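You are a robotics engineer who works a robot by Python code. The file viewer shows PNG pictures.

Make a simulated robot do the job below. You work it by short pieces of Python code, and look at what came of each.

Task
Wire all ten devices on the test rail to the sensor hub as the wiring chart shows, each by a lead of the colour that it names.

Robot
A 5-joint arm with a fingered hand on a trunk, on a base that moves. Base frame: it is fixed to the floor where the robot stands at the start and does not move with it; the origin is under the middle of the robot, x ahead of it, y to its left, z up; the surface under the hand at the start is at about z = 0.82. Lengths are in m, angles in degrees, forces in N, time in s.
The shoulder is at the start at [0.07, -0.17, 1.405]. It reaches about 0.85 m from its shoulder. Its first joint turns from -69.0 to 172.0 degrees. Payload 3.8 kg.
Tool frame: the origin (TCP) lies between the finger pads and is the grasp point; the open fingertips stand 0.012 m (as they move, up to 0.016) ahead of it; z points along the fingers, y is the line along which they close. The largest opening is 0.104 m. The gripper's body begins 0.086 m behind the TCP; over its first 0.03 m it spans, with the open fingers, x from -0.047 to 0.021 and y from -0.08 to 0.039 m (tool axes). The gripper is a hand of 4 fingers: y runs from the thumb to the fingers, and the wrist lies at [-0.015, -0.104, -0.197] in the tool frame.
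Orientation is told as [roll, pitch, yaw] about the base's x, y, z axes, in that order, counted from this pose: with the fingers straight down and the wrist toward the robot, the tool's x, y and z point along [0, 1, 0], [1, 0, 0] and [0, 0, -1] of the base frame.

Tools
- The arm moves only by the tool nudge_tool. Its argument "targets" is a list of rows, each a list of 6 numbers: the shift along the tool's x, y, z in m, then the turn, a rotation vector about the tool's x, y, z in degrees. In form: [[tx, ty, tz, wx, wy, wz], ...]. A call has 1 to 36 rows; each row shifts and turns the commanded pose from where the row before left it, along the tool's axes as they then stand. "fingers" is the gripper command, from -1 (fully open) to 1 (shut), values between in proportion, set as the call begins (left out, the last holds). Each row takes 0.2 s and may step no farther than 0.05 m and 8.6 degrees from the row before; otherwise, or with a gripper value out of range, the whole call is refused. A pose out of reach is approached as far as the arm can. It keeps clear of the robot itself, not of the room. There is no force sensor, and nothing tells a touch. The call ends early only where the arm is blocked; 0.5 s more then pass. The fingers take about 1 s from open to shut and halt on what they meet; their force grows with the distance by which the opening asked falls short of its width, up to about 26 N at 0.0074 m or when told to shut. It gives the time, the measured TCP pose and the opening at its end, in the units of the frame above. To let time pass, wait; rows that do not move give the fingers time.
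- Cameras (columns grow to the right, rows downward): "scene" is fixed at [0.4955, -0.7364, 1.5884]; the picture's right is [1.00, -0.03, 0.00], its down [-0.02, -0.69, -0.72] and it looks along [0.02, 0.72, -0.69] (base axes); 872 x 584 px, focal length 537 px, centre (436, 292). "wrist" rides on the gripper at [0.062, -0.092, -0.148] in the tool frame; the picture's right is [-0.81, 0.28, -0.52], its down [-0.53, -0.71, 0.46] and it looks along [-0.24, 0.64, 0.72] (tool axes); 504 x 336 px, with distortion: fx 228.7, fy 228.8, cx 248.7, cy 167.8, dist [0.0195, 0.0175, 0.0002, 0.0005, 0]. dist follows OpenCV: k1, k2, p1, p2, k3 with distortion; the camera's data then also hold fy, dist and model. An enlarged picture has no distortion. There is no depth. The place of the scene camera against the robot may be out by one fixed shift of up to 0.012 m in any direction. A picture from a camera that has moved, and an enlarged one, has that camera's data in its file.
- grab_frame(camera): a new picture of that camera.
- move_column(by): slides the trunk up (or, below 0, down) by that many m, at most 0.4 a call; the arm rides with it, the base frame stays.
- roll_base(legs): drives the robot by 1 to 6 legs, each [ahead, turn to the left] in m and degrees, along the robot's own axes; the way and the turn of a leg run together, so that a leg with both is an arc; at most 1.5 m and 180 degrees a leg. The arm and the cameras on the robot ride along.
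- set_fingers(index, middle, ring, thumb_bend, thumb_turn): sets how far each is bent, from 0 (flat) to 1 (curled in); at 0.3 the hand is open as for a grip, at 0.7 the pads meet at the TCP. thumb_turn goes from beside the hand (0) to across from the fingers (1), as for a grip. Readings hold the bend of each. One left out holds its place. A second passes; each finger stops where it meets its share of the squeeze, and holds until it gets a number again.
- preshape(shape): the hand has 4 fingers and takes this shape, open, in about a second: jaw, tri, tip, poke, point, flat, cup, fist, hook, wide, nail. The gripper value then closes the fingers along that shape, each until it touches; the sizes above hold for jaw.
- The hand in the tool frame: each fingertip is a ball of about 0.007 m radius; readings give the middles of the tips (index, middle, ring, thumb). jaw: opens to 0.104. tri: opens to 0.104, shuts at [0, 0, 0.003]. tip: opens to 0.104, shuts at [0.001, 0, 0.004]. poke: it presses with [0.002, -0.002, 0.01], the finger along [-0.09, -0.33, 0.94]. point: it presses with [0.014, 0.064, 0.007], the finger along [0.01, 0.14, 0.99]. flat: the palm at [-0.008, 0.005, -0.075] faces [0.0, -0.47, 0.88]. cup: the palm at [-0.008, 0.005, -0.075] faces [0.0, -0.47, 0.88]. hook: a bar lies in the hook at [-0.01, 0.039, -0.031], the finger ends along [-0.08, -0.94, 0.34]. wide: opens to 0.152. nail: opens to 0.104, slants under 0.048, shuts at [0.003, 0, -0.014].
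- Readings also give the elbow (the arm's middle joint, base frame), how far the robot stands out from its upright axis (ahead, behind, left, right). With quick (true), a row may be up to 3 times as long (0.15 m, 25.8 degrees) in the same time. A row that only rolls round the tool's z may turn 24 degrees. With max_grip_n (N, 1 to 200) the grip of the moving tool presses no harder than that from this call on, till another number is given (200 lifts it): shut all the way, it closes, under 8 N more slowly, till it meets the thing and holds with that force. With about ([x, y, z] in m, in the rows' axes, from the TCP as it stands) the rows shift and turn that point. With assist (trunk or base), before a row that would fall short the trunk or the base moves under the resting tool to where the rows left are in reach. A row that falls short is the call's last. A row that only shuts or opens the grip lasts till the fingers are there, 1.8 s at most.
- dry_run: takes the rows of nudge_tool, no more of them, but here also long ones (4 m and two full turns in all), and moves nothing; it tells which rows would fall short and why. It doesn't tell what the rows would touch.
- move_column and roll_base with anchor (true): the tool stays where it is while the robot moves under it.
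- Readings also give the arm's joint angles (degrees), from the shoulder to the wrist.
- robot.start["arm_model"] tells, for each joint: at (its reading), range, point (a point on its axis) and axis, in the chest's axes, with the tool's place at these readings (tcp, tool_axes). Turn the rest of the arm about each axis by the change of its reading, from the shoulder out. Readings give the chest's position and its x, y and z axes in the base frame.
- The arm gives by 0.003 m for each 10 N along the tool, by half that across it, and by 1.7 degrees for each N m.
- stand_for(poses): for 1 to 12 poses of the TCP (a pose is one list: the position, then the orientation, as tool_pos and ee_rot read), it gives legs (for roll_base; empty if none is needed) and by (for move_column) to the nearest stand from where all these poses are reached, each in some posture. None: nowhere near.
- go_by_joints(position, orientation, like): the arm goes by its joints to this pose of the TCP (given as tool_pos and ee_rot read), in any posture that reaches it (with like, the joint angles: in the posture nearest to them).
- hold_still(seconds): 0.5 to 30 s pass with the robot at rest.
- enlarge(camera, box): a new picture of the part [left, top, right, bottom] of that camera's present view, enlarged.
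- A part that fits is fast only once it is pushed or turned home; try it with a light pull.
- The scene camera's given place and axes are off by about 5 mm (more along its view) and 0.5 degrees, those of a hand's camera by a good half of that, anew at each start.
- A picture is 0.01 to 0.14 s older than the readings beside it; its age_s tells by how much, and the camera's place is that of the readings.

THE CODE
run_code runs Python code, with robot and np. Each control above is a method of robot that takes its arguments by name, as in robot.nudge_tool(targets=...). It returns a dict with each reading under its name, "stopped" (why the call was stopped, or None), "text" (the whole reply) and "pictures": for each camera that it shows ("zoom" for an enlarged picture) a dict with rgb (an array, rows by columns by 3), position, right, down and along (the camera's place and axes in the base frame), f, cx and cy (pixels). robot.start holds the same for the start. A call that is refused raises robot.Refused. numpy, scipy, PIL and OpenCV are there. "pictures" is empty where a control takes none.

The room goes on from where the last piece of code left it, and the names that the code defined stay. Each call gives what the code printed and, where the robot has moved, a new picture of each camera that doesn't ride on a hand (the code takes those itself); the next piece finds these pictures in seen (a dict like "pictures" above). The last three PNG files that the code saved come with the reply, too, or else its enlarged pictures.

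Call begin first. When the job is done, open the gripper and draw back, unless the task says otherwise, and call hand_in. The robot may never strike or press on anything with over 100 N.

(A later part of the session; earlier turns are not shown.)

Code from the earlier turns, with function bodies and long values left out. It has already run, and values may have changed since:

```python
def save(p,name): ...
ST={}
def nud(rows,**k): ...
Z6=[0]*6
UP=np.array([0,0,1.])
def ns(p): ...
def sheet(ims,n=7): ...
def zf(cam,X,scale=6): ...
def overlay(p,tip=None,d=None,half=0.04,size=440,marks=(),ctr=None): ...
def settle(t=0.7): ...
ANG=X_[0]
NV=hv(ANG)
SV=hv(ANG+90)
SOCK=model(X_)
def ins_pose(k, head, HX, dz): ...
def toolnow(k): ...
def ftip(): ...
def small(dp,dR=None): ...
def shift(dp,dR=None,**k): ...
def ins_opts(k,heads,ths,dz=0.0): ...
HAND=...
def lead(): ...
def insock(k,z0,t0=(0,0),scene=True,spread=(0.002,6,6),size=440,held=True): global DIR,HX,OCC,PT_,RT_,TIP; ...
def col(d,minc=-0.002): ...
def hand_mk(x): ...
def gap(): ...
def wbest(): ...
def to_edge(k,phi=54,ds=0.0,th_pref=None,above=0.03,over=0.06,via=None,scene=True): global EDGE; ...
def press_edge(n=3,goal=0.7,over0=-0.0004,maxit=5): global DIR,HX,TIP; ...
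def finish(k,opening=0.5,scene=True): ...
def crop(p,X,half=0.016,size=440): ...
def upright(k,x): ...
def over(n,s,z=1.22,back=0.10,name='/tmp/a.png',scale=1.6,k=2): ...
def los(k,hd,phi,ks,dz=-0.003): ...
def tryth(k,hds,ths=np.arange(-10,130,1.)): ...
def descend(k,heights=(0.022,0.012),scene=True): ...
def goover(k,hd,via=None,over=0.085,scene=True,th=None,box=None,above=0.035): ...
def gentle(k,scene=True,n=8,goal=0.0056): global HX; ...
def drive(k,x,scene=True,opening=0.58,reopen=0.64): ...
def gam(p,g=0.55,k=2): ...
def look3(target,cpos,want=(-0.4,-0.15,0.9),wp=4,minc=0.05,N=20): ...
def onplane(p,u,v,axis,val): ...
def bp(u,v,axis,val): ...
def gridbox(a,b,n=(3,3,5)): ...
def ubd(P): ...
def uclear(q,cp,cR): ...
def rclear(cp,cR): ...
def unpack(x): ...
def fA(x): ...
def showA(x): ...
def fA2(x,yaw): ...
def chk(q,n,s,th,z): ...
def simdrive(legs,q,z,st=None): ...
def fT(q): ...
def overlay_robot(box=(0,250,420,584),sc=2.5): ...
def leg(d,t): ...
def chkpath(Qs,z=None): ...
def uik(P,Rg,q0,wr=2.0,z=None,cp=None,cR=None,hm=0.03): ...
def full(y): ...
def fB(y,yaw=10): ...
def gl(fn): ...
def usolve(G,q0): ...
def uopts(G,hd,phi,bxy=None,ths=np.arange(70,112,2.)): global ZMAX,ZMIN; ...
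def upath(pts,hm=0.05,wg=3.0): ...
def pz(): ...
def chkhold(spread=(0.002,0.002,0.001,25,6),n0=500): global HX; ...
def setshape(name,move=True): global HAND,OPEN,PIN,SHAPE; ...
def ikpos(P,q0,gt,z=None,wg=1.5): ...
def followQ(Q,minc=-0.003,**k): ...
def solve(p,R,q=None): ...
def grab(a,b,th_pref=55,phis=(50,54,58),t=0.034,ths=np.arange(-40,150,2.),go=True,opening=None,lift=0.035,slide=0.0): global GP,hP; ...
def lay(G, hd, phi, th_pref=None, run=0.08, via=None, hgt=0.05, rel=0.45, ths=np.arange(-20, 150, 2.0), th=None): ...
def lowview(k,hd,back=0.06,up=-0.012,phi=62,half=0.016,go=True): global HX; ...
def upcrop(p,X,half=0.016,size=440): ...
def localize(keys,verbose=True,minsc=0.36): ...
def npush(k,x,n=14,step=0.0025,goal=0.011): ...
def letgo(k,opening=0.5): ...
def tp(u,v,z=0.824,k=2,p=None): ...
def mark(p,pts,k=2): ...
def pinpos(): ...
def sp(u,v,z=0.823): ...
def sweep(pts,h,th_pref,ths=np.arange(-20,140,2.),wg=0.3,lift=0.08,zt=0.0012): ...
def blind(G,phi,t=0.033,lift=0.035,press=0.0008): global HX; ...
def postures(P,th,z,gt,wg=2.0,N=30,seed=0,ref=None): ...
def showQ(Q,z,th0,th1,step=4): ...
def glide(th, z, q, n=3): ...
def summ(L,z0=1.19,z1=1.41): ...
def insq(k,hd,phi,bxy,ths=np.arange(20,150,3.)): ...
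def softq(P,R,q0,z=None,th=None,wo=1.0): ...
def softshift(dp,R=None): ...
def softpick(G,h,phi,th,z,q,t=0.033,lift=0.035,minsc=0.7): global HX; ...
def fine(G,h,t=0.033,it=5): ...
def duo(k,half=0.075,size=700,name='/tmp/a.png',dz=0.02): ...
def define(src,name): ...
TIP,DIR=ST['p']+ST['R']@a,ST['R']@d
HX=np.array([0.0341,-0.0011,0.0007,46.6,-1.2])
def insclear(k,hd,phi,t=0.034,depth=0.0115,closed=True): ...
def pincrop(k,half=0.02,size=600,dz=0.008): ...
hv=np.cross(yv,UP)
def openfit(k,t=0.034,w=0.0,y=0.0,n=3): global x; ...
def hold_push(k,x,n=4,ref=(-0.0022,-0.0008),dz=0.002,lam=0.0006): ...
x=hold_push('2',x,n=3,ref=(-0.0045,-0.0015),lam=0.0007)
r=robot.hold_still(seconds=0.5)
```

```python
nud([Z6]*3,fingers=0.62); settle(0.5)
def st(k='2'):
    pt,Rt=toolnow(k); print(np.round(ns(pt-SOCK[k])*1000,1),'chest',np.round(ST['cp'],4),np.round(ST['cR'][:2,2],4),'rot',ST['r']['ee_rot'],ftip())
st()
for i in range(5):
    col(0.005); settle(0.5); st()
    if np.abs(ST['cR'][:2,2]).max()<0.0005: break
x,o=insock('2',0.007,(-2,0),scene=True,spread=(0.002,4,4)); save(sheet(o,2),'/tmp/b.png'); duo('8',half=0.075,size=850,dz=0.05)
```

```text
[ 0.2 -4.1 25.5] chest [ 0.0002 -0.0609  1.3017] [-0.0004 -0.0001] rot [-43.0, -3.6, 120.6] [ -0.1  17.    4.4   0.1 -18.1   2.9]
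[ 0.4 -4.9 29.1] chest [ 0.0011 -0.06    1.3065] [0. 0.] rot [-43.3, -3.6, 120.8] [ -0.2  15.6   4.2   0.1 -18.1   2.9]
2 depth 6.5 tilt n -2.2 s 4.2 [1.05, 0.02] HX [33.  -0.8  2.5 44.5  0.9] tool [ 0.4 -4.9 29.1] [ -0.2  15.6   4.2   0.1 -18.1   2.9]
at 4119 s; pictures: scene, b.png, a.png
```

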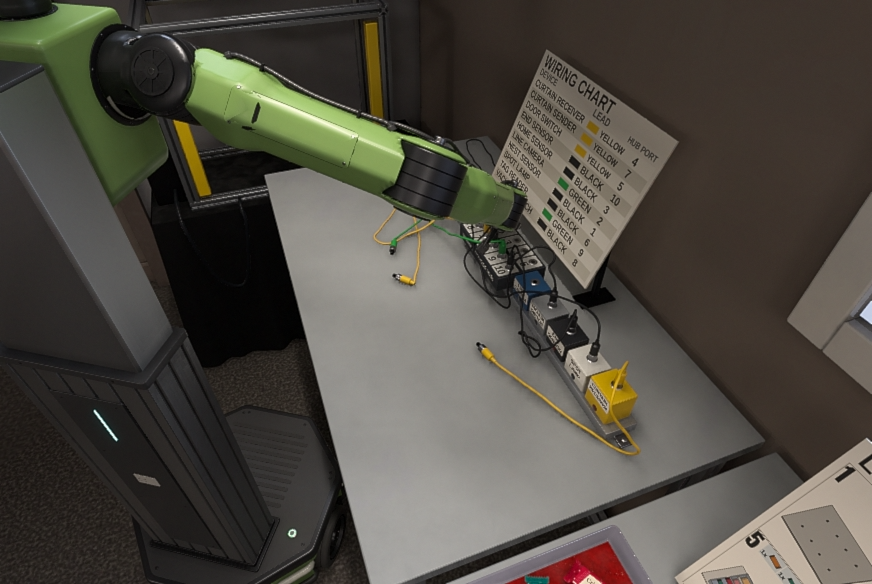

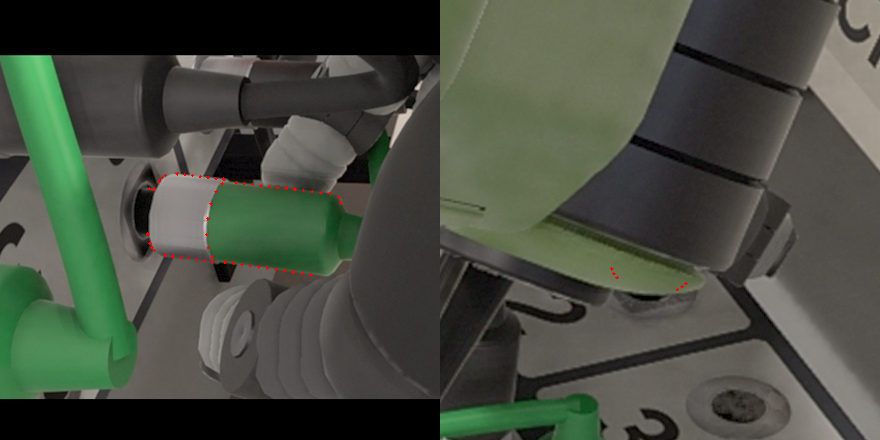

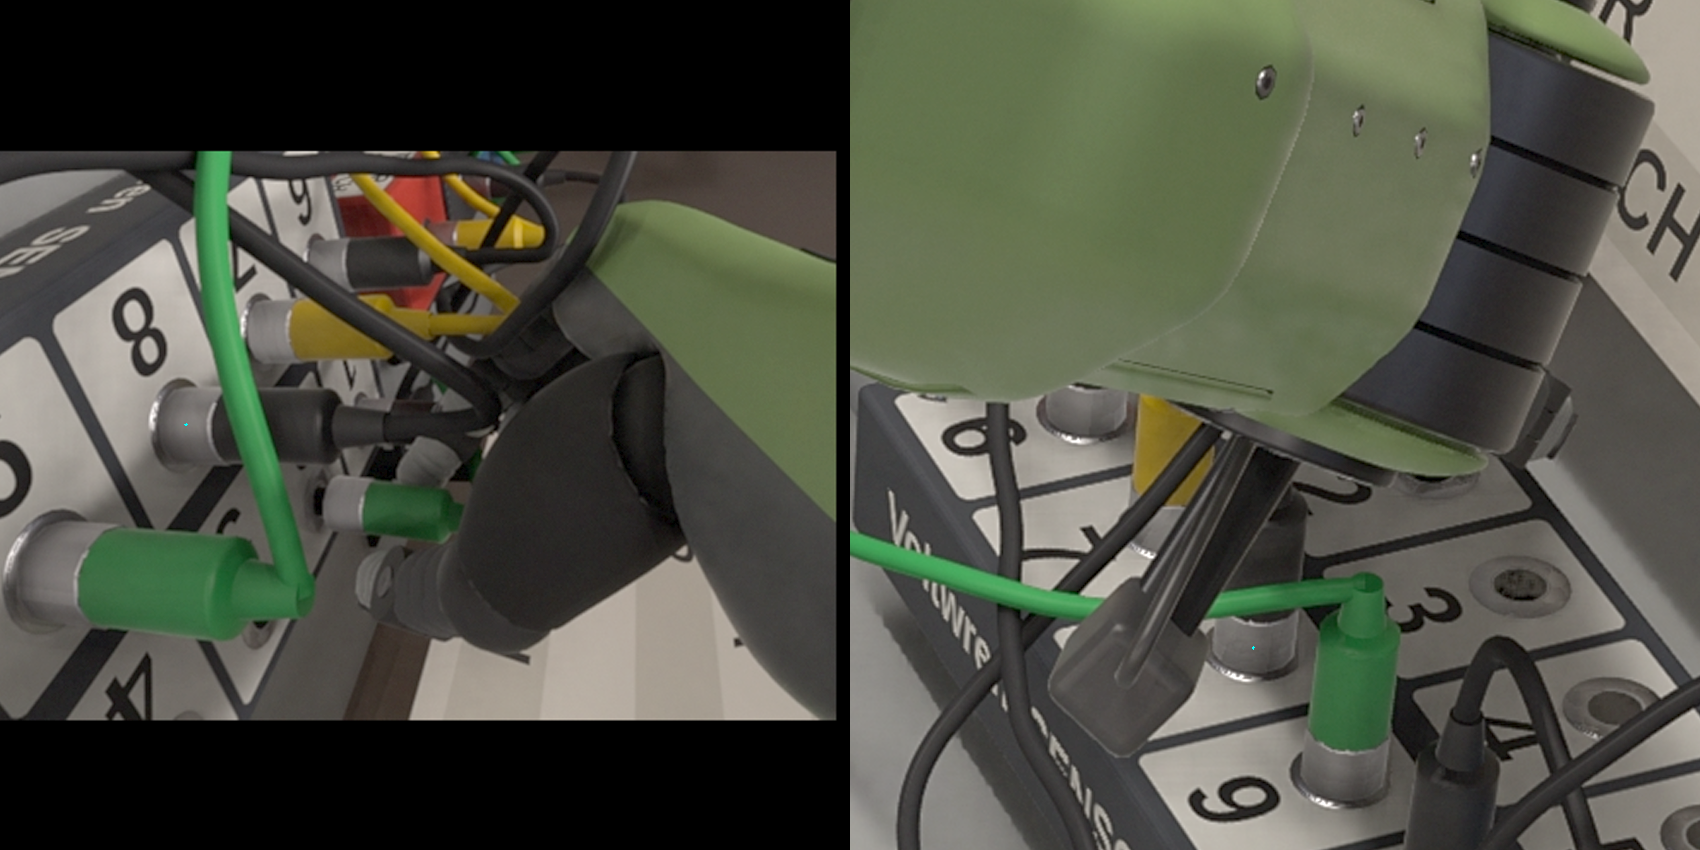

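```python
for d in (-UP*0.002,-NV*0.0014,SV*0.0014):
    rows,dz,q=small(d); print(np.round(ns(d),4),round(dz,4),np.round(q-ST['q'],2),np.round(rows,4))
```

```text
[ 0.     0.    -0.002] -0.002 [ 0. -0.  0. -0. -0.] [[ 0. -0.  0.  0.  0.  0.]]
[-0.0014 -0.     -0.    ] 0.0015 [-0.02 -0.25  0.16 -0.15 -0.25] [[ 0.0021  0.0002  0.0002  0.      0.     -0.    ]]
[0.     0.0014 0.    ] -0.001 [ 0.01  0.16  0.23 -0.24  0.16] [[-0.0009  0.0014 -0.0005  0.     -0.      0.    ]]
at 4119 s; pictures: none, as the robot has not moved
```

```python
shift(-NV*0.001+SV*0.0032+UP*0.0015); settle(0.5); st()
nud([Z6],fingers=1,max_grip_n=200); settle(0.5); x,o=insock('2',0.0065,(-1,1),scene=True,spread=(0.001,3,3)); st(); print(gap(),wbest()); save(sheet(o,2),'/tmp/a.png')
```

```text
[-0.5 -1.7 30.1] chest [ 0.0014 -0.0602  1.3065] [ 0.0003 -0.0002] rot [-43.2, -3.6, 120.9] [ -0.3  16.8   3.7   0.1 -18.1   2.9]
2 depth 6.1 tilt n -1.0 s 2.4 [0.83, 0.06] HX [33.6 -0.9 -0.4 43.7 -1. ] tool [-0.7 -1.1 30.3] [  0.6  11.3   5.    0.5 -12.1   2.8]
[-0.7 -1.1 30.3] chest [ 0.0013 -0.06    1.3065] [ 0.0002 -0.    ] rot [-43.2, -3.6, 120.8] [  0.6  11.3   5.    0.5 -12.1   2.8]
23.4 -0.9
at 4123 s; pictures: scene, a.png
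```

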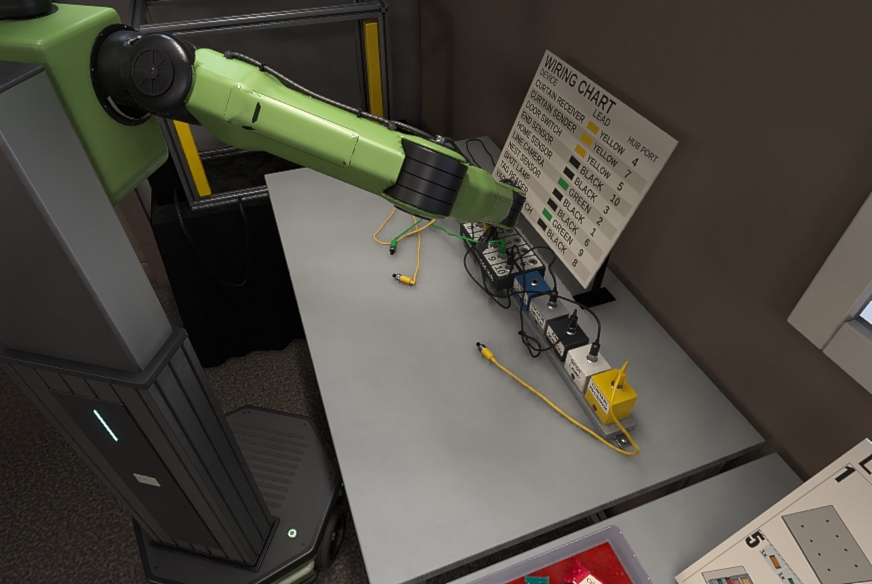

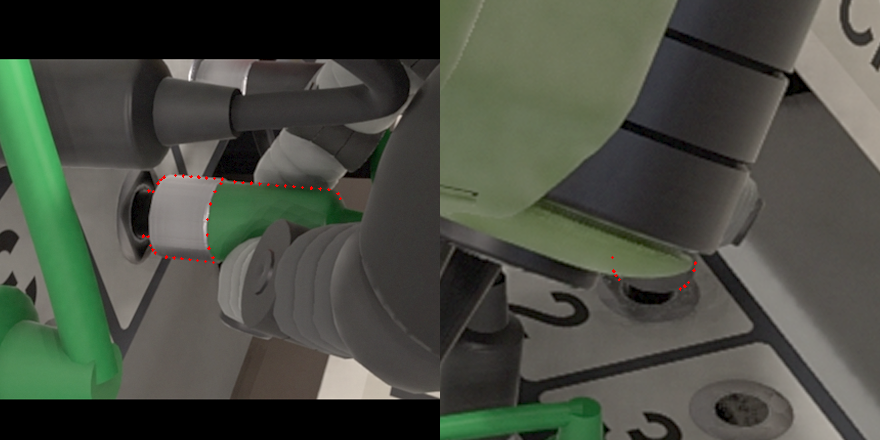

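```python
def colpush(k,x,n=3,dz=0.003,maxflex=0.0045):
    ims=[]; home=0
    for i in range(n):
        col(-dz); settle(0.5); x,o=insock(k,x[0]+0.0008,x[1:3]*0.5,scene=True,spread=(0.0025,3,3)); ims+=o[:1]; home+=x[0]>0.0105
        fl=np.linalg.norm(ST['cR'][:2,2]); print('   chest z %.4f flex %.4f gap %.1f w %.1f'%(ST['cp'][2],fl,gap(),wbest()))
        if home>=1 or gap()<19.5 or wbest()>4.2 or fl>maxflex: break
    save(sheet(ims,4),'/tmp/a.png'); return x
x=colpush('2',x,n=3)
```

```text
2 depth 6.9 tilt n -3.9 s -3.2 [0.75, 0.05] HX [33.1  0.6  0.6 47.8 -5.9] tool [-0.4  0.2 29. ] [  0.6  11.3   5.   -1.1 -10.4   2.7]
   chest z 1.3041 flex 0.0010 gap 21.7 w 0.4
2 depth 6.9 tilt n -2.4 s -3.6 [0.82, 0.04] HX [32.   0.2  0.2 46.5 -6.7] tool [-0.9  1.  27.9] [  1.2  12.    5.   -1.9 -11.1   2.7]
   chest z 1.3011 flex 0.0019 gap 23.1 w 0.5
2 depth 7.0 tilt n -2.3 s -4.9 [0.81, 0.05] HX [31.4  0.9  0.5 46.5 -7.9] tool [-1.8  1.2 27.2] [  1.2  12.    5.   -2.9 -10.6   3.1]
   chest z 1.2980 flex 0.0028 gap 22.6 w 1.2
at 4126 s; pictures: scene, a.png
```

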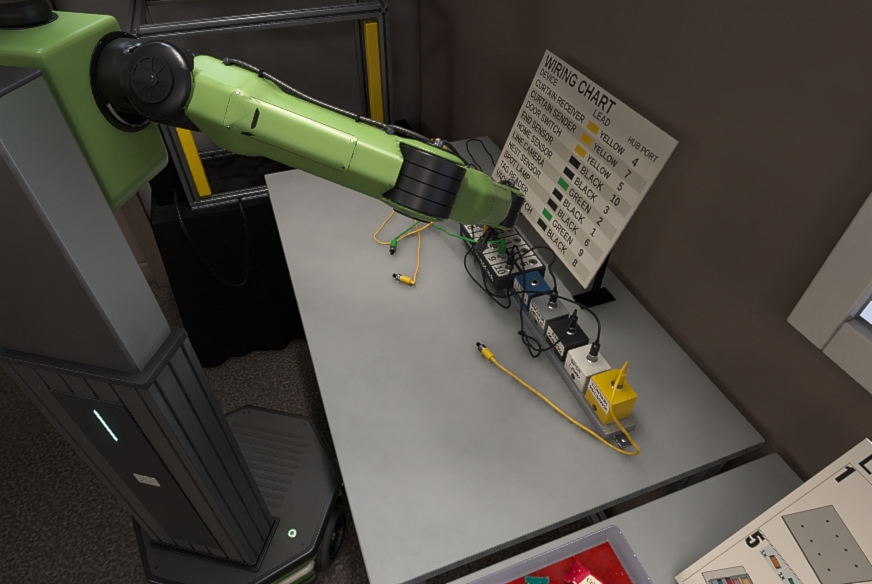

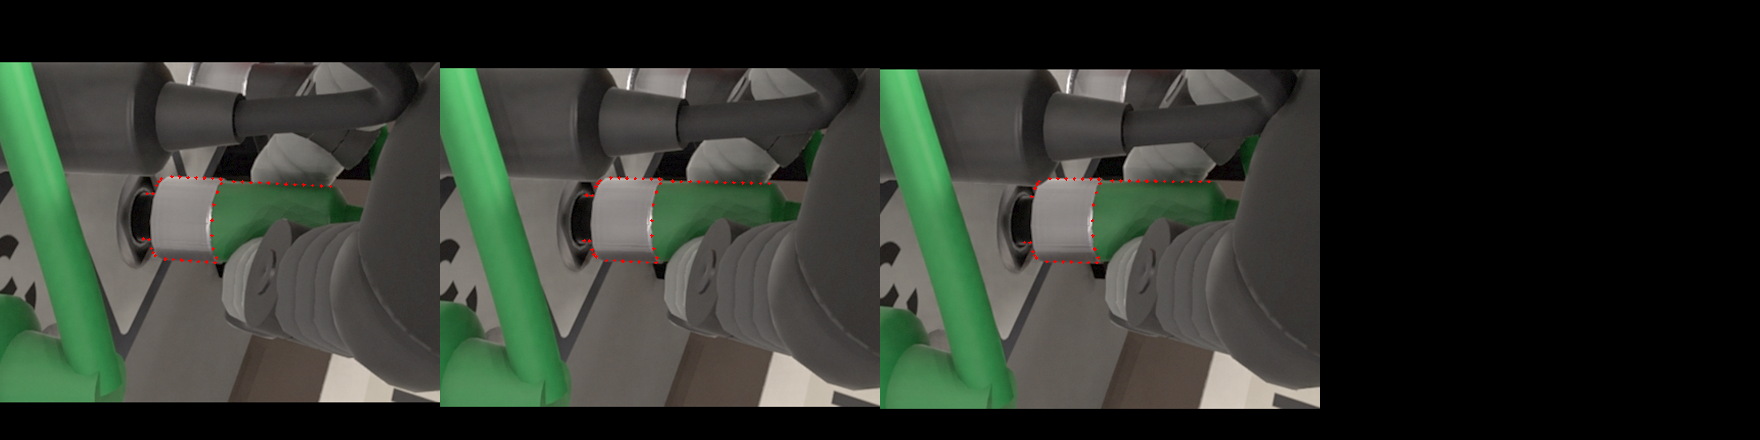

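```python
shift(-SV*0.002-UP*0.0014); settle(0.5); st()
x=colpush('2',x,n=3,dz=0.0025,maxflex=0.005)
```

```text
[-1.3  0.7 27.4] chest [-0.0026 -0.0609  1.2988] [-0.0024 -0.0005] rot [-43.3, -3.8, 121.0] [ 1.2 12.   5.  -3.1 -9.7  2.8]
2 depth 7.2 tilt n -3.3 s -5.5 [0.8, 0.02] HX [31.   1.1  1.  47.7 -8.4] tool [-1.3  0.8 26.6] [ 0.8 12.1  5.3 -3.1 -9.7  2.8]
   chest z 1.2963 flex 0.0030 gap 21.8 w 1.3
2 depth 6.9 tilt n -2.0 s -4.5 [0.77, 0.01] HX [29.3  0.4  0.5 46.1 -7.8] tool [-1.3  0.8 25.3] [ 0.8 12.1  5.3 -5.2 -9.7  1.5]
   chest z 1.2950 flex 0.0038 gap 21.8 w 1.3
2 depth 7.2 tilt n -4.2 s -5.4 [0.81, 0.0] HX [28.2  1.   0.6 48.6 -8. ] tool [-1.1  0.9 23.9] [ 0.8 12.1  5.3 -6.2 -9.6  2.5]
   chest z 1.2905 flex 0.0046 gap 21.7 w 1.9
at 4131 s; pictures: scene, a.png
```

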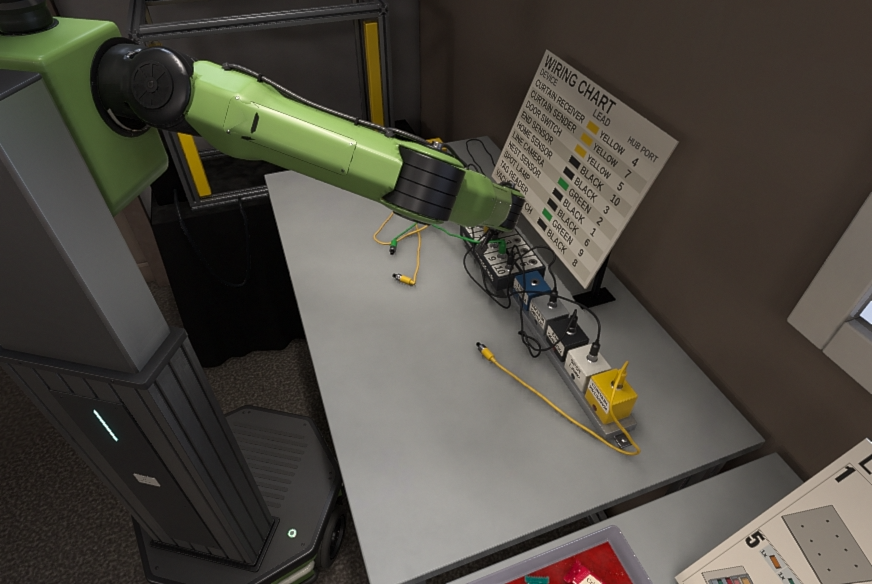

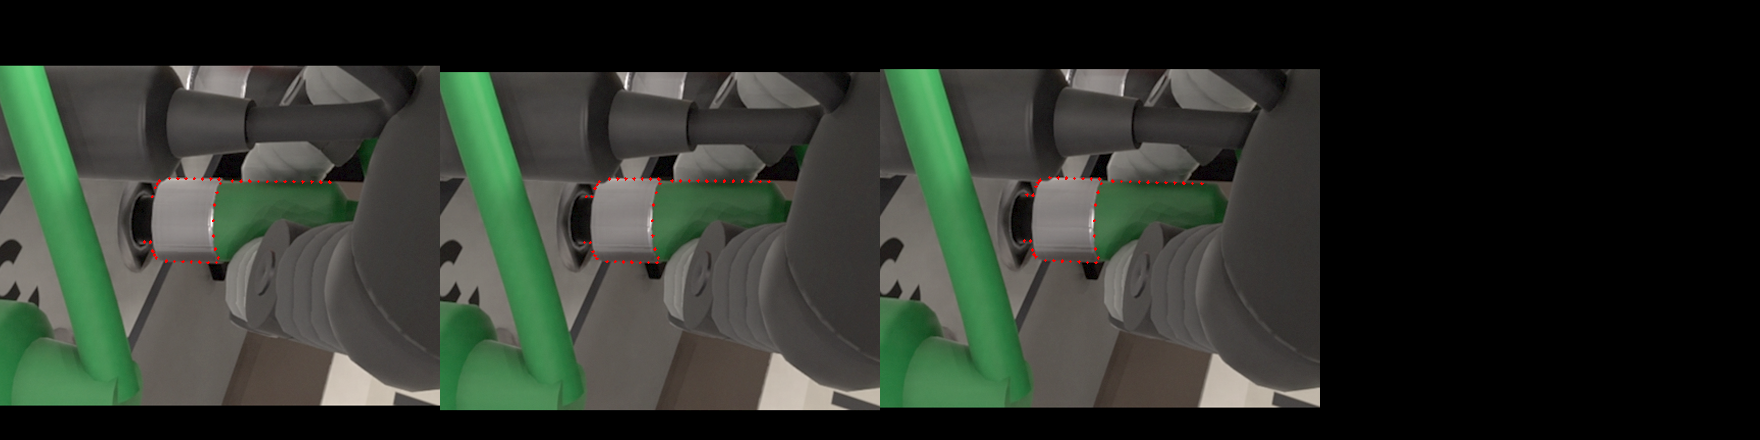

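```python
for i in range(4):
    col(0.004); settle(0.5); st()
    if np.linalg.norm(ST['cR'][:2,2])<0.0008: break
nud([Z6]*3,fingers=0.62); settle(0.5); st()
x,o=insock('2',0.0065,(-1,1),scene=True,spread=(0.0015,4,4)); save(sheet(o,2),'/tmp/a.png')
```

```text
[-0.9  0.8 24.8] chest [-0.0018 -0.0612  1.2956] [-0.0028 -0.001 ] rot [-43.4, -3.7, 120.9] [ 1.  11.9  5.  -4.6 -9.6  1.8]
[-0.9  0.2 25.9] chest [-0.0026 -0.0599  1.2996] [-0.0016 -0.0001] rot [-43.3, -3.7, 121.1] [ 0.7 11.6  6.  -4.1 -9.7  2.2]
[-1.1 -1.  27.2] chest [-0.0007 -0.0601  1.3031] [-0.0005  0.0003] rot [-43.2, -3.7, 121.1] [  0.7  11.6   6.   -3.  -10.1   3.2]
[-0.1 -3.2 26.6] chest [ 0.0003 -0.0606  1.3031] [-0.0002 -0.0002] rot [-43.3, -3.3, 120.8] [  0.1  18.6   5.2   0.2 -17.9   2.6]
2 depth 6.4 tilt n -2.2 s 0.3 [1.03, 0.01] HX [30.2 -0.4  2.7 45.4 -2.7] tool [-0.1 -3.2 26.6] [  0.1  18.6   5.2   0.2 -17.9   2.6]
at 4137 s; pictures: scene, a.png
```

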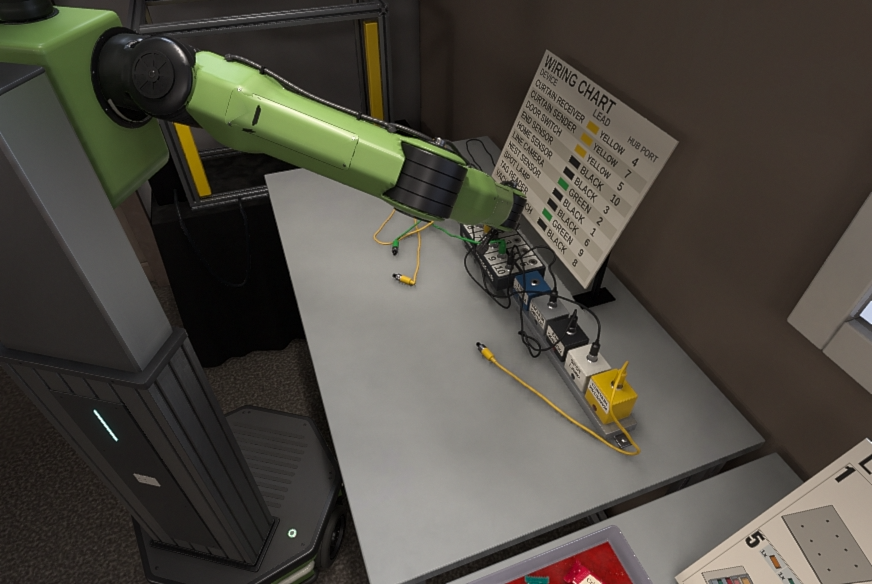

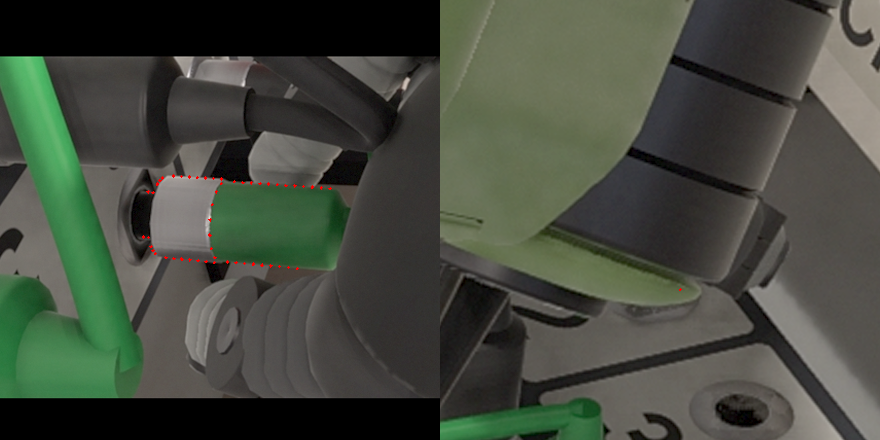

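```python
shift(SV*0.002+UP*0.006); settle(0.5); shift(-hv*0.012+UP*0.010); col(0.015); shift(-hv*0.008+UP*0.008); settle(0.5); st()
keepHX=HX.copy()
def stubs(k,hd,depth):
    p,R=ins_pose(k,hd,HX,-depth); out=[]
    for j in ('6','7','8','9','10'):
        P=p+HAND[:,:3]@R.T; X=SOCK[j]; dz=np.maximum(P[:,2]-(X[2]+(0.072 if j!='9' else 0.05)),0); out.append((np.hypot(np.maximum(np.linalg.norm(P[:,:2]-X[:2],axis=1)-0.003,0),dz)-HAND[:,3]).min())
    return np.round(np.array(out)*1000)
for phi in (44,38,33,28):
    for hd in (8,14,20):
        HX=np.array([0.036,0,0,phi,-3.]); L=ins_opts('2',[hd],[76.])
        print(phi,hd,stubs('2',hd,0.011),[(round(o['z'],3),np.round(o['q']),round(o['g'],2),round(o['c'],4)) for o in L])
HX=keepHX; duo('2',half=0.07,size=800,dz=0.03)
```

```text
[-19.3  -5.7  64.6] chest [ 0.0008 -0.0607  1.3646] [ 0.0003 -0.0002] rot [-43.4, -3.5, 121.1] [  1.2  16.6   3.6   0.2 -17.9   2.6]
Traceback (most recent call last):
  File "code502", line 10, in <module>
    HX=np.array([0.036,0,0,phi,-3.]); L=ins_opts('2',[hd],[76.])
                                        ~~~~~~~~^^^^^^^^^^^^^^^^
  File "code60", line 13, in ins_opts
    p,R=ins_pose(k,hd,HX,dz)
        ~~~~~~~~^^^^^^^^^^^^
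  File "code28", line 18, in ins_pose
    a,d=hand_mk(HX); R=Rins(ANG+head,HX[3]); w=R@d; ax=np.cross(w,DN); R=Rot.from_rotvec(ax/max(np.linalg.norm(ax),1e-9)*np.arccos(np.clip(w@DN,-1,1))).as_matrix()@R
                       ~~~~^^^^^^^^^^^^^^^^
  File "code10", line 41, in Rins
    h=hv(head);c,s=np.cos(np.radians(phi)),np.sin(np.radians(phi)); z=c*DN+s*h;x=s*DN-c*h; return np.c_[x,np.cross(z,x),z]
TypeError: 'numpy.ndarray' object is not callable
at 4144 s; pictures: scene, 8332_zoom.png, 8333_zoom.png, 8334_zoom.png
```

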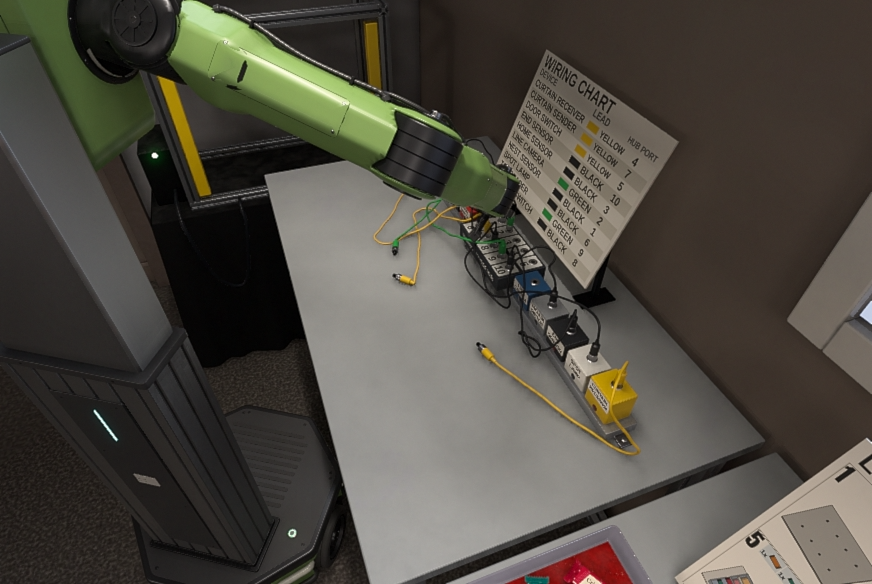

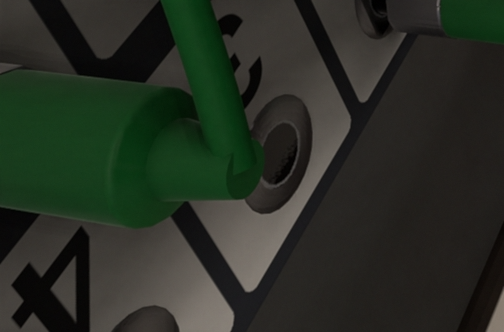

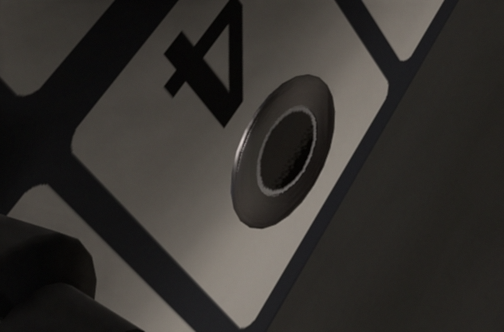

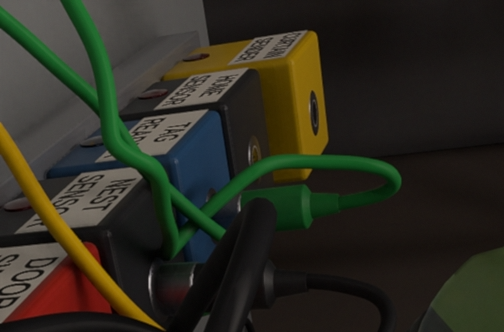

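```python
import linecache, re
srcs={k:''.join(v[2]) for k,v in linecache.cache.items() if len(v)==4 and (k.startswith('code') or k.startswith('<') or '/' not in k)}
names=set()
for k,s in srcs.items():
    for m in re.finditer(r'^def (\w+)\(',s,re.M): names.add(m.group(1))
    for m in re.finditer(r'^def hv\(.*$',s,re.M): print(k,m.group(0))
    for m in re.finditer(r'^def (st|stubs|pincrop|openfit)\(.*$',s,re.M): print(k,m.group(0)[:80])
print([n for n in names if not callable(globals().get(n))])
```

```text
code10 def hv(deg): return np.array([np.cos(np.radians(deg)),np.sin(np.radians(deg)),0])
code476 def pincrop(k,half=0.02,size=600,dz=0.008):
code489 def openfit(k,t=0.034,w=0.0,y=0.0,n=3):
code496 def st(k='2'):
code502 def stubs(k,hd,depth):
['ikb', 'hv']
at 4144 s; pictures: none, as the robot has not moved
```

```python
def hv(deg): return np.array([np.cos(np.radians(deg)),np.sin(np.radians(deg)),0])
print([k for k,s in srcs.items() if 'ikb(' in s])
for phi_ in (44,38,33,28):
    for hd_ in (8,14,20):
        HX=np.array([0.036,0,0,phi_,-3.]); L=ins_opts('2',[hd_],[76.])
        print(phi_,hd_,stubs('2',hd_,0.011),[(round(o['z'],3),np.round(o['q']),round(o['g'],2),round(o['c'],4)) for o in L])
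HX=keepHX.copy(); duo('2',half=0.07,size=800,dz=0.03)
```

```text
['code222']
44 8 [ 4.  0. -8. 17. 41.] [(np.float64(1.321), array([-33.,  74.,  80.,  10.,  18.]), np.float64(1.76), np.float64(0.0054))]
44 14 [ 9. -1. -1. 14. 35.] [(np.float64(1.311), array([-34.,  76.,  77.,  18.,  18.]), np.float64(1.89), np.float64(0.0076))]
44 20 [12. -6.  6. 14. 31.] [(np.float64(1.298), array([-35.,  79.,  74.,  26.,  17.]), np.float64(1.97), np.float64(0.0068))]
38 8 [ 5.  4. -4. 22. 46.] [(np.float64(1.305), array([-37.,  81.,  79.,  13.,  29.]), np.float64(1.93), np.float64(0.0042))]
38 14 [ 9.  2.  2. 21. 42.] [(np.float64(1.296), array([-38.,  83.,  76.,  21.,  28.]), np.float64(1.99), np.float64(0.007))]
38 20 [13. -3.  9. 21. 38.] [(np.float64(1.284), array([-39.,  85.,  73.,  29.,  26.]), np.float64(2.01), np.float64(0.0099))]
33 8 [ 8.  9.  1. 26. 51.] [(np.float64(1.295), array([-40.,  86.,  78.,  17.,  37.]), np.float64(2.0), np.float64(0.0032))]
33 14 [10.  6.  6. 26. 46.] [(np.float64(1.285), array([-41.,  88.,  75.,  25.,  35.]), np.float64(2.04), np.float64(0.0059))]
33 20 [14.  2. 13. 27. 43.] [(np.float64(1.272), array([-41.,  90.,  71.,  33.,  33.]), np.float64(2.03), np.float64(0.0087))]
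28 8 [11. 14.  6. 31. 53.] [(np.float64(1.284), array([-43.,  91.,  75.,  22.,  45.]), np.float64(2.04), np.float64(0.0021))]
28 14 [13. 10. 12. 31. 51.] [(np.float64(1.273), array([-43.,  92.,  72.,  30.,  42.]), np.float64(2.03), np.float64(0.0047))]
28 20 [16.  7. 17. 33. 49.] [(np.float64(1.259), array([-43.,  94.,  69.,  37.,  39.]), np.float64(2.0), np.float64(0.0074))]
at 4144 s; pictures: a.png
```

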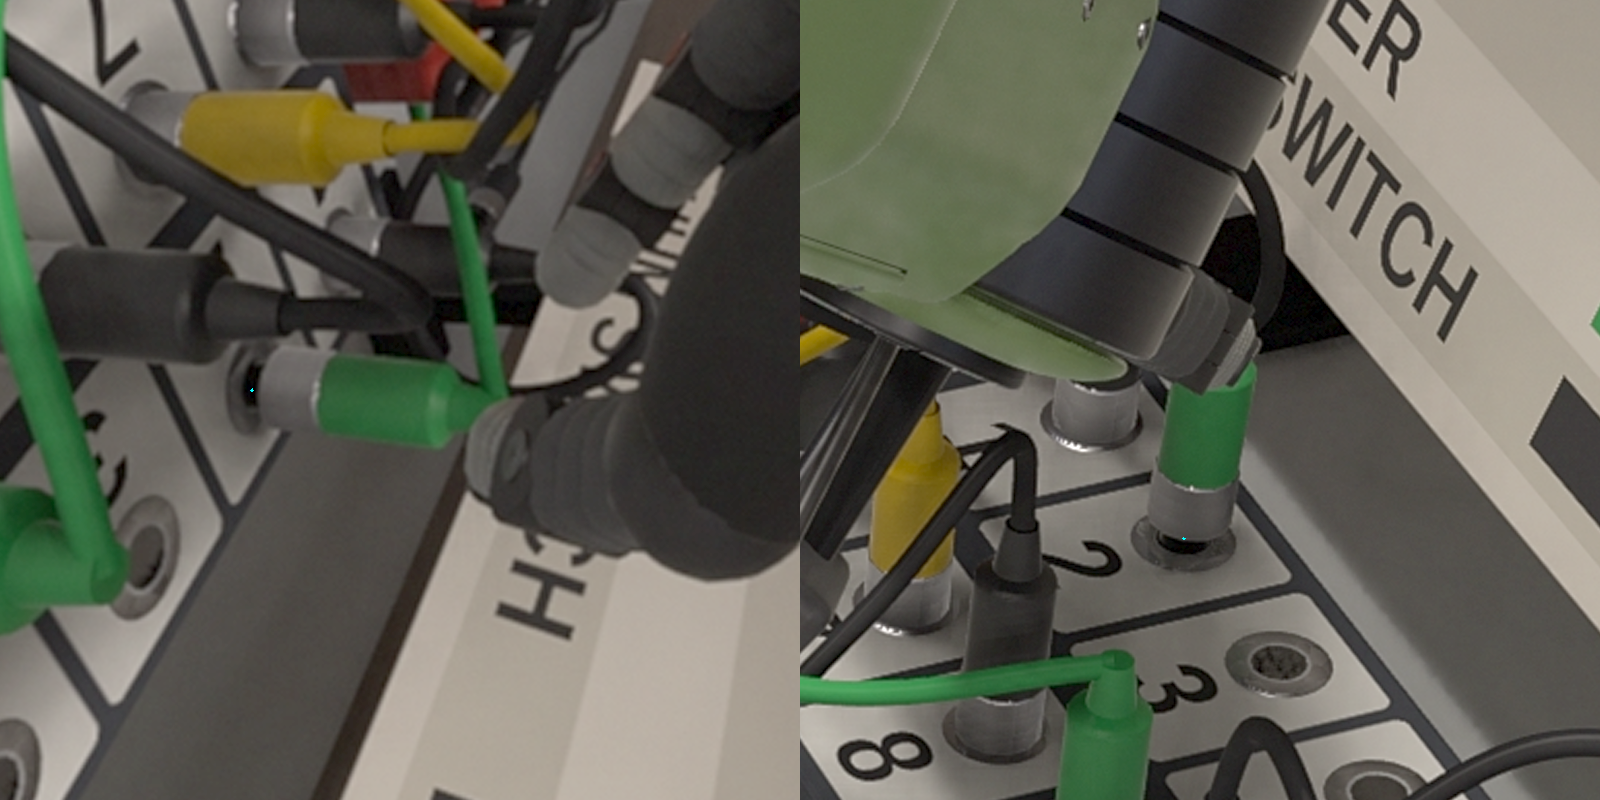

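```python
def repose2(k,hd,dz,back=0.0):
    p,R=ins_pose(k,hd,HX,dz); p=p-back*hv(ANG+hd); q,z=solve(p,R,ST['q'].copy()); d=z-ST['cp'][2]; n=max(1,int(np.ceil(max(np.abs(q-ST['q']).max()/4,abs(d)/0.008)))); q0=ST['q'].copy()
    for i in range(1,n+1):
        qq=q0+(q-q0)*i/n
        if d>0: col(d/n)
        followQ([ST['q']+(qq-ST['q'])*t for t in(0.34,0.67,1)],step=0.008)
        if d<0: col(d/n)
    settle(0.5)
col(0.008); HX=np.array([0.036,0,0,32,-3.]); repose2('2',16,0.033,back=0.020); st()
x,o=insock('2',0.0064,(-2,2),scene=True,spread=(0.0015,4,4)); save(sheet(o,2),'/tmp/a.png'); print(np.round(ns(lead()),2))
```

```text
[-19.2  -5.3  71.5] chest [ 0.0016 -0.0613  1.3364] [ 0.0004 -0.0001] rot [-31.7, -3.2, 124.4] [  1.2  16.6   3.6   0.2 -17.9   2.6]
2 depth 5.6 tilt n -1.3 s 2.1 [0.9, 0.88] HX [73.5 19.5 -3.3 32.3 -0.9] tool [-19.2  -5.3  71.5] [  1.2  16.6   3.6   0.2 -17.9   2.6]
[0.42 0.62 1.  ]
at 4154 s; pictures: scene, a.png
```

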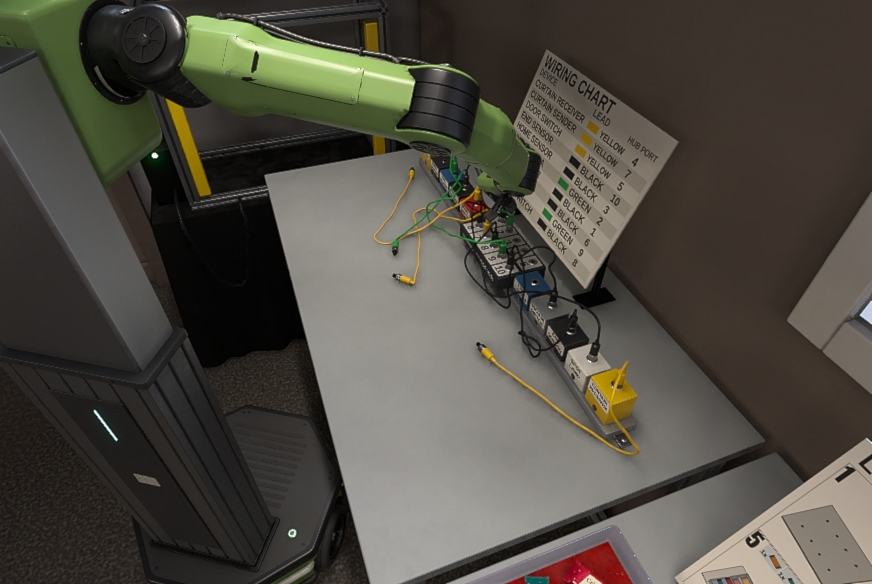

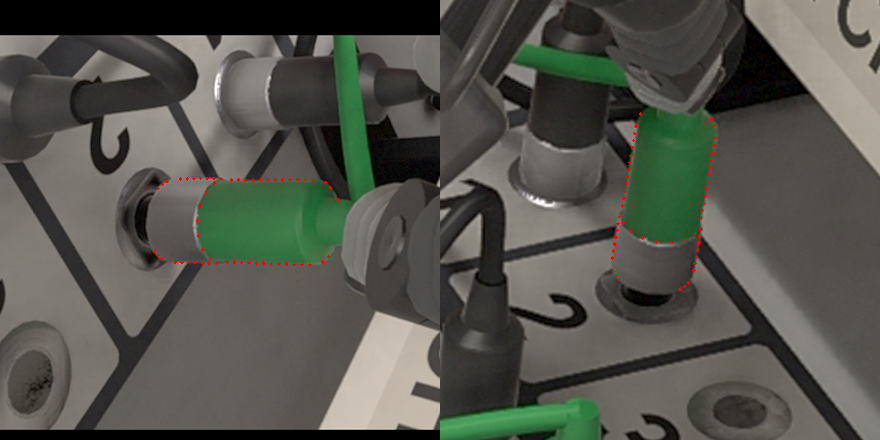

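```python
X=SOCK['2']+UP*0.04+SV*0.03
pw=zf('wrist',X,2.2); ps=zf('scene',X,6)
def greenpts(p):
    im=p['rgb'].astype(int); m=(im[...,1]>im[...,0]*1.5+8)&(im[...,1]>im[...,2]*1.25); return m
mw,ms=greenpts(pw),greenpts(ps)
g=np.array([[a,b,c] for a in np.arange(-0.06,0.03,0.002) for b in np.arange(0.008,0.07,0.004) for c in np.arange(0.015,0.075,0.002)])
P=SOCK['2']+g[:,:1]*NV+g[:,1:2]*SV+g[:,2:]*UP
def hit(p,m):
    d=P-np.array(p['position']); z=d@np.array(p['along']); u=(p['cx']+p['f']*(d@np.array(p['right']))/z).round().astype(int); v=(p['cy']+p['f']*(d@np.array(p['down']))/z).round().astype(int)
    ok=(u>=0)&(v>=0)&(u<m.shape[1])&(v<m.shape[0]); r=np.zeros(len(P),bool); r[ok]=m[v[ok],u[ok]]; return r
b=hit(pw,mw)&hit(ps,ms)
for s_ in np.unique(g[:,1]):
    k_=b&(g[:,1]==s_)
    if k_.any(): print(round(s_*1000),np.round(g[k_].mean(0)*1000),np.round(g[k_].std(0)*1000,1),k_.sum())
duo('2',half=0.07,size=800,dz=0.04)
```

```text
8 [ 2.  8. 28.] [ 9.9  0.  11.1] 88
12 [ 3. 12. 28.] [10.9  0.  11. ] 72
16 [ 2. 16. 29.] [12.8  0.  11.4] 59
20 [ 2. 20. 29.] [12.5  0.  10.3] 51
24 [ 1. 24. 30.] [12.3  0.   9.2] 39
28 [-2. 28. 31.] [9.4 0.  5.9] 33
32 [-3. 32. 30.] [6.5 0.  3. ] 27
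36 [-1. 36. 27.] [6.5 0.  3. ] 27
40 [ 1. 40. 24.] [6.2 0.  3. ] 27
44 [ 3. 44. 21.] [6.5 0.  3. ] 27
48 [ 4. 48. 19.] [5.8 0.  2.5] 22
52 [ 5. 52. 17.] [3.9 0.  1.6] 14
56 [ 2. 56. 16.] [2.1 0.  0.9] 6
at 4154 s; pictures: a.png
```

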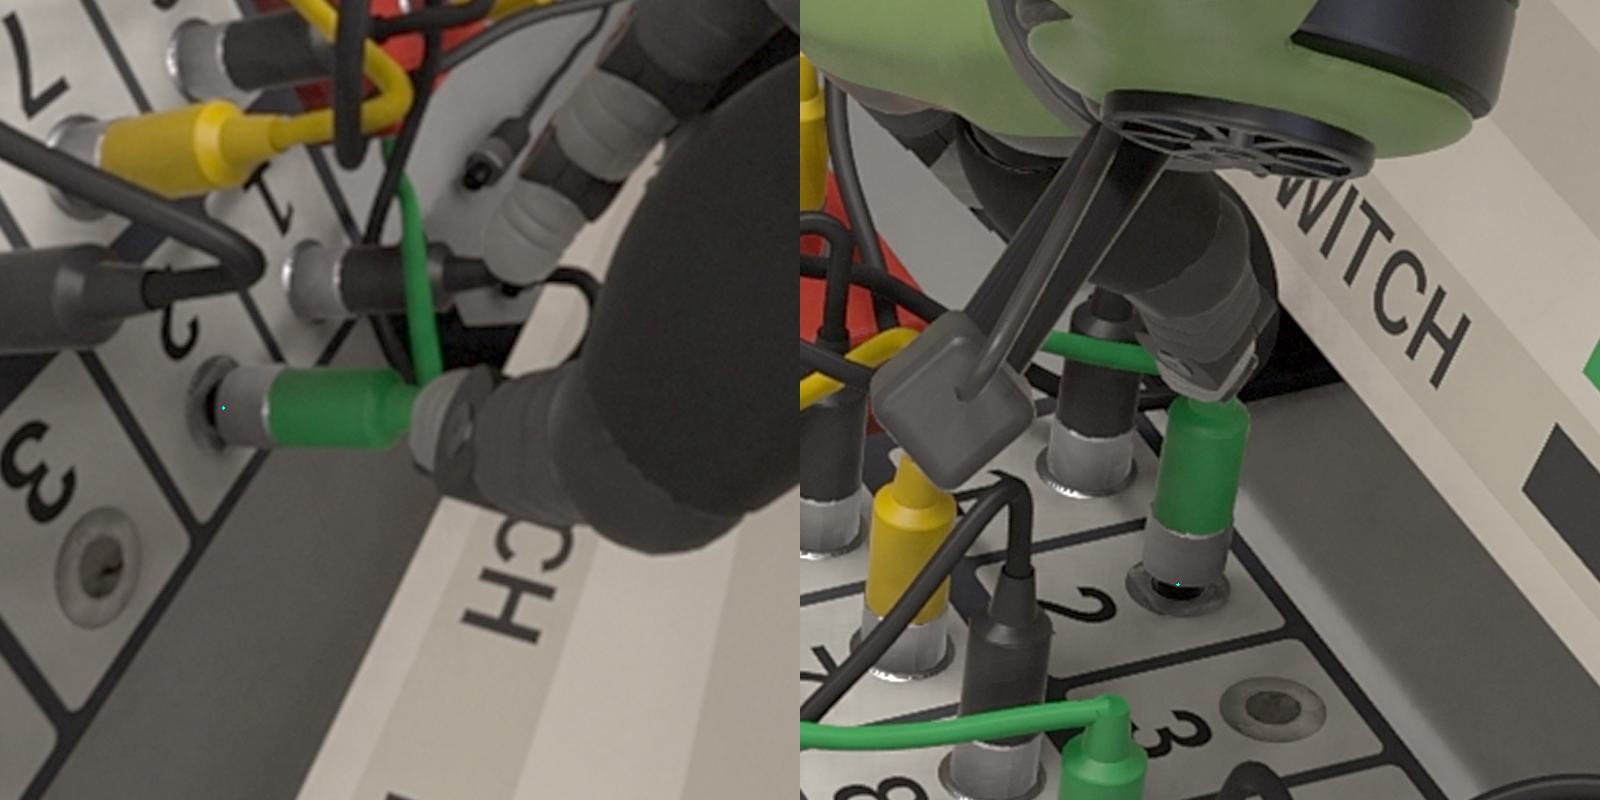

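```python
H2=hv(ANG+16); Y2_=np.cross(UP,H2)
def togo(t=0.036,w=0.0,y=0.0):
    a,dt=hand_mk(np.array([t,w,y,HX[3],HX[4]])); return TIP-(PT_+RT_@a)
dp=togo(); print(np.round(ns(dp)*1000,1))
shift((dp@Y2_)*Y2_+H2*0.004-UP*0.016); settle(0.5); shift(H2*0.008-UP*0.016); settle(0.5)
x,o=insock('2',x[0],x[1:3],scene=True,spread=(0.001,3,3)); st(); dp=togo(); print(np.round(ns(dp)*1000,1)); duo('2',half=0.06,size=800,dz=0.035)
```

```text
[ 18.8   3.5 -37.9]
2 depth 5.2 tilt n 0.3 s 0.3 [0.78, 0.32] HX [41.2  8.1  1.  31.3 -2.9] tool [-9.1 -3.8 39.2] [  1.2  16.6   3.6   0.2 -17.9   2.6]
[-9.1 -3.8 39.2] chest [ 0.0001 -0.0605  1.2917] [ 0.0001 -0.0002] rot [-31.7, -3.1, 124.1] [  1.2  16.6   3.6   0.2 -17.9   2.6]
[ 7.6  3.2 -5.2]
at 4158 s; pictures: scene, a.png
```

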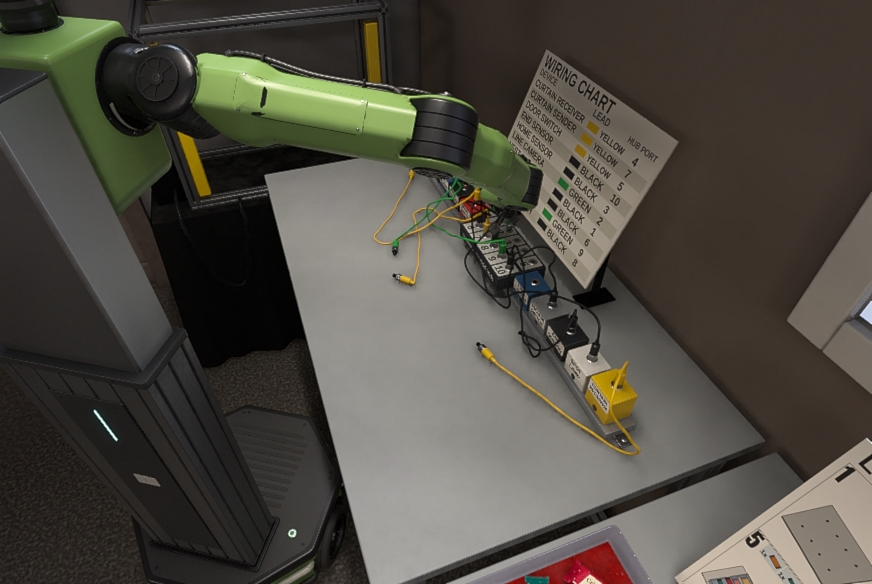

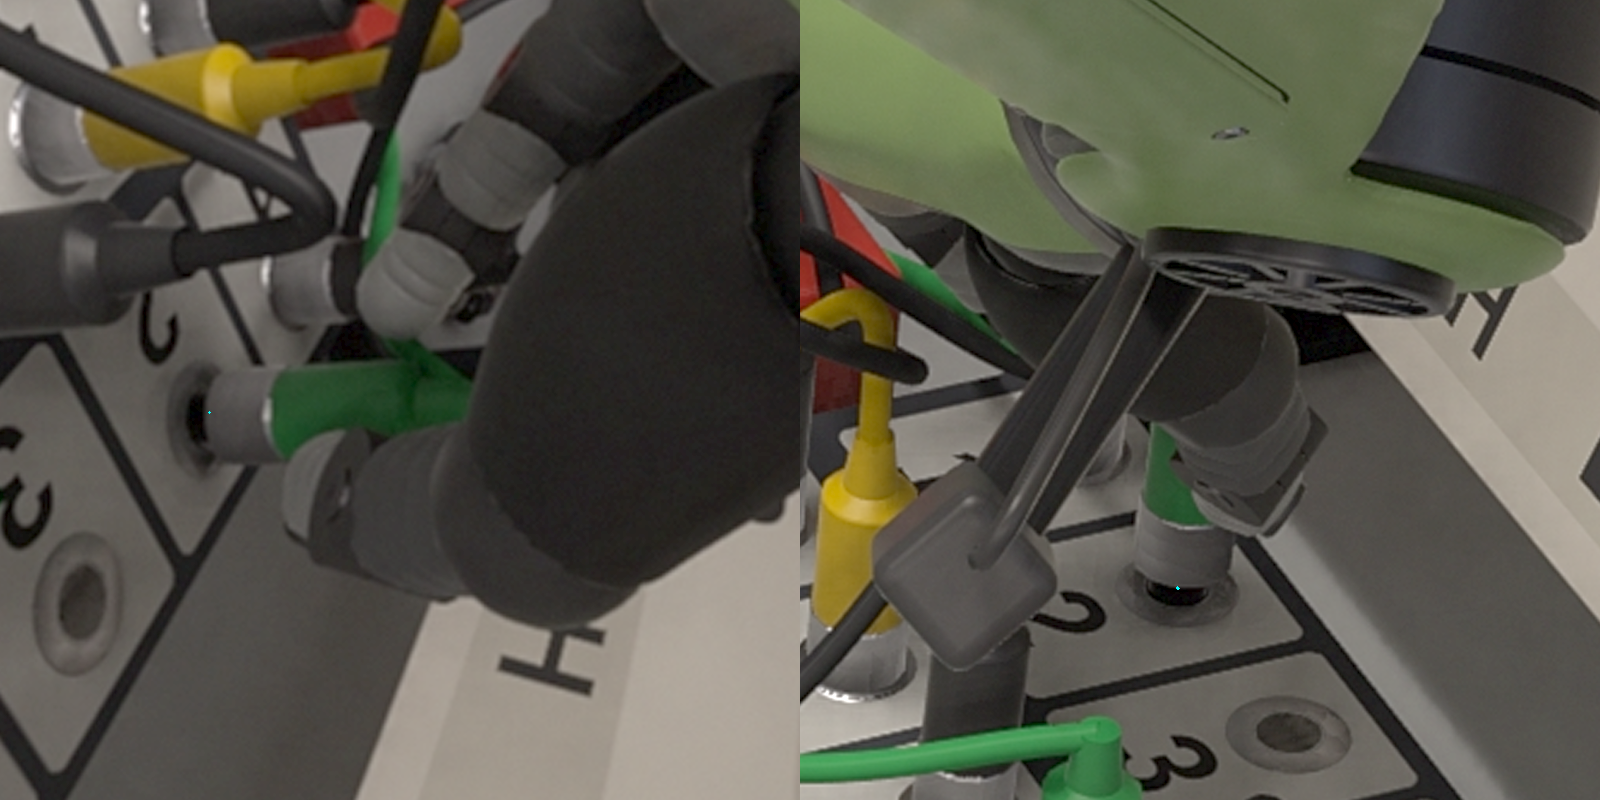

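```python
shift(-H2*0.008); settle(0.5); i0=overlay(zf('wrist',SOCK['2']+UP*0.035,2.2),ctr=SOCK['2']+UP*0.035,half=0.05,size=600)
shift(-UP*0.006); settle(0.5); st(); i1=overlay(zf('wrist',SOCK['2']+UP*0.035,2.2),ctr=SOCK['2']+UP*0.035,half=0.05,size=600); save(np.hstack([i0,i1]),'/tmp/a.png')
```

```text
[-15.8  -5.3  32.8] chest [-0.0001 -0.0611  1.2934] [ 0.0004 -0.0001] rot [-31.6, -3.1, 124.4] [  1.2  16.6   3.6   0.2 -17.9   2.6]
at 4161 s; pictures: scene, a.png
```

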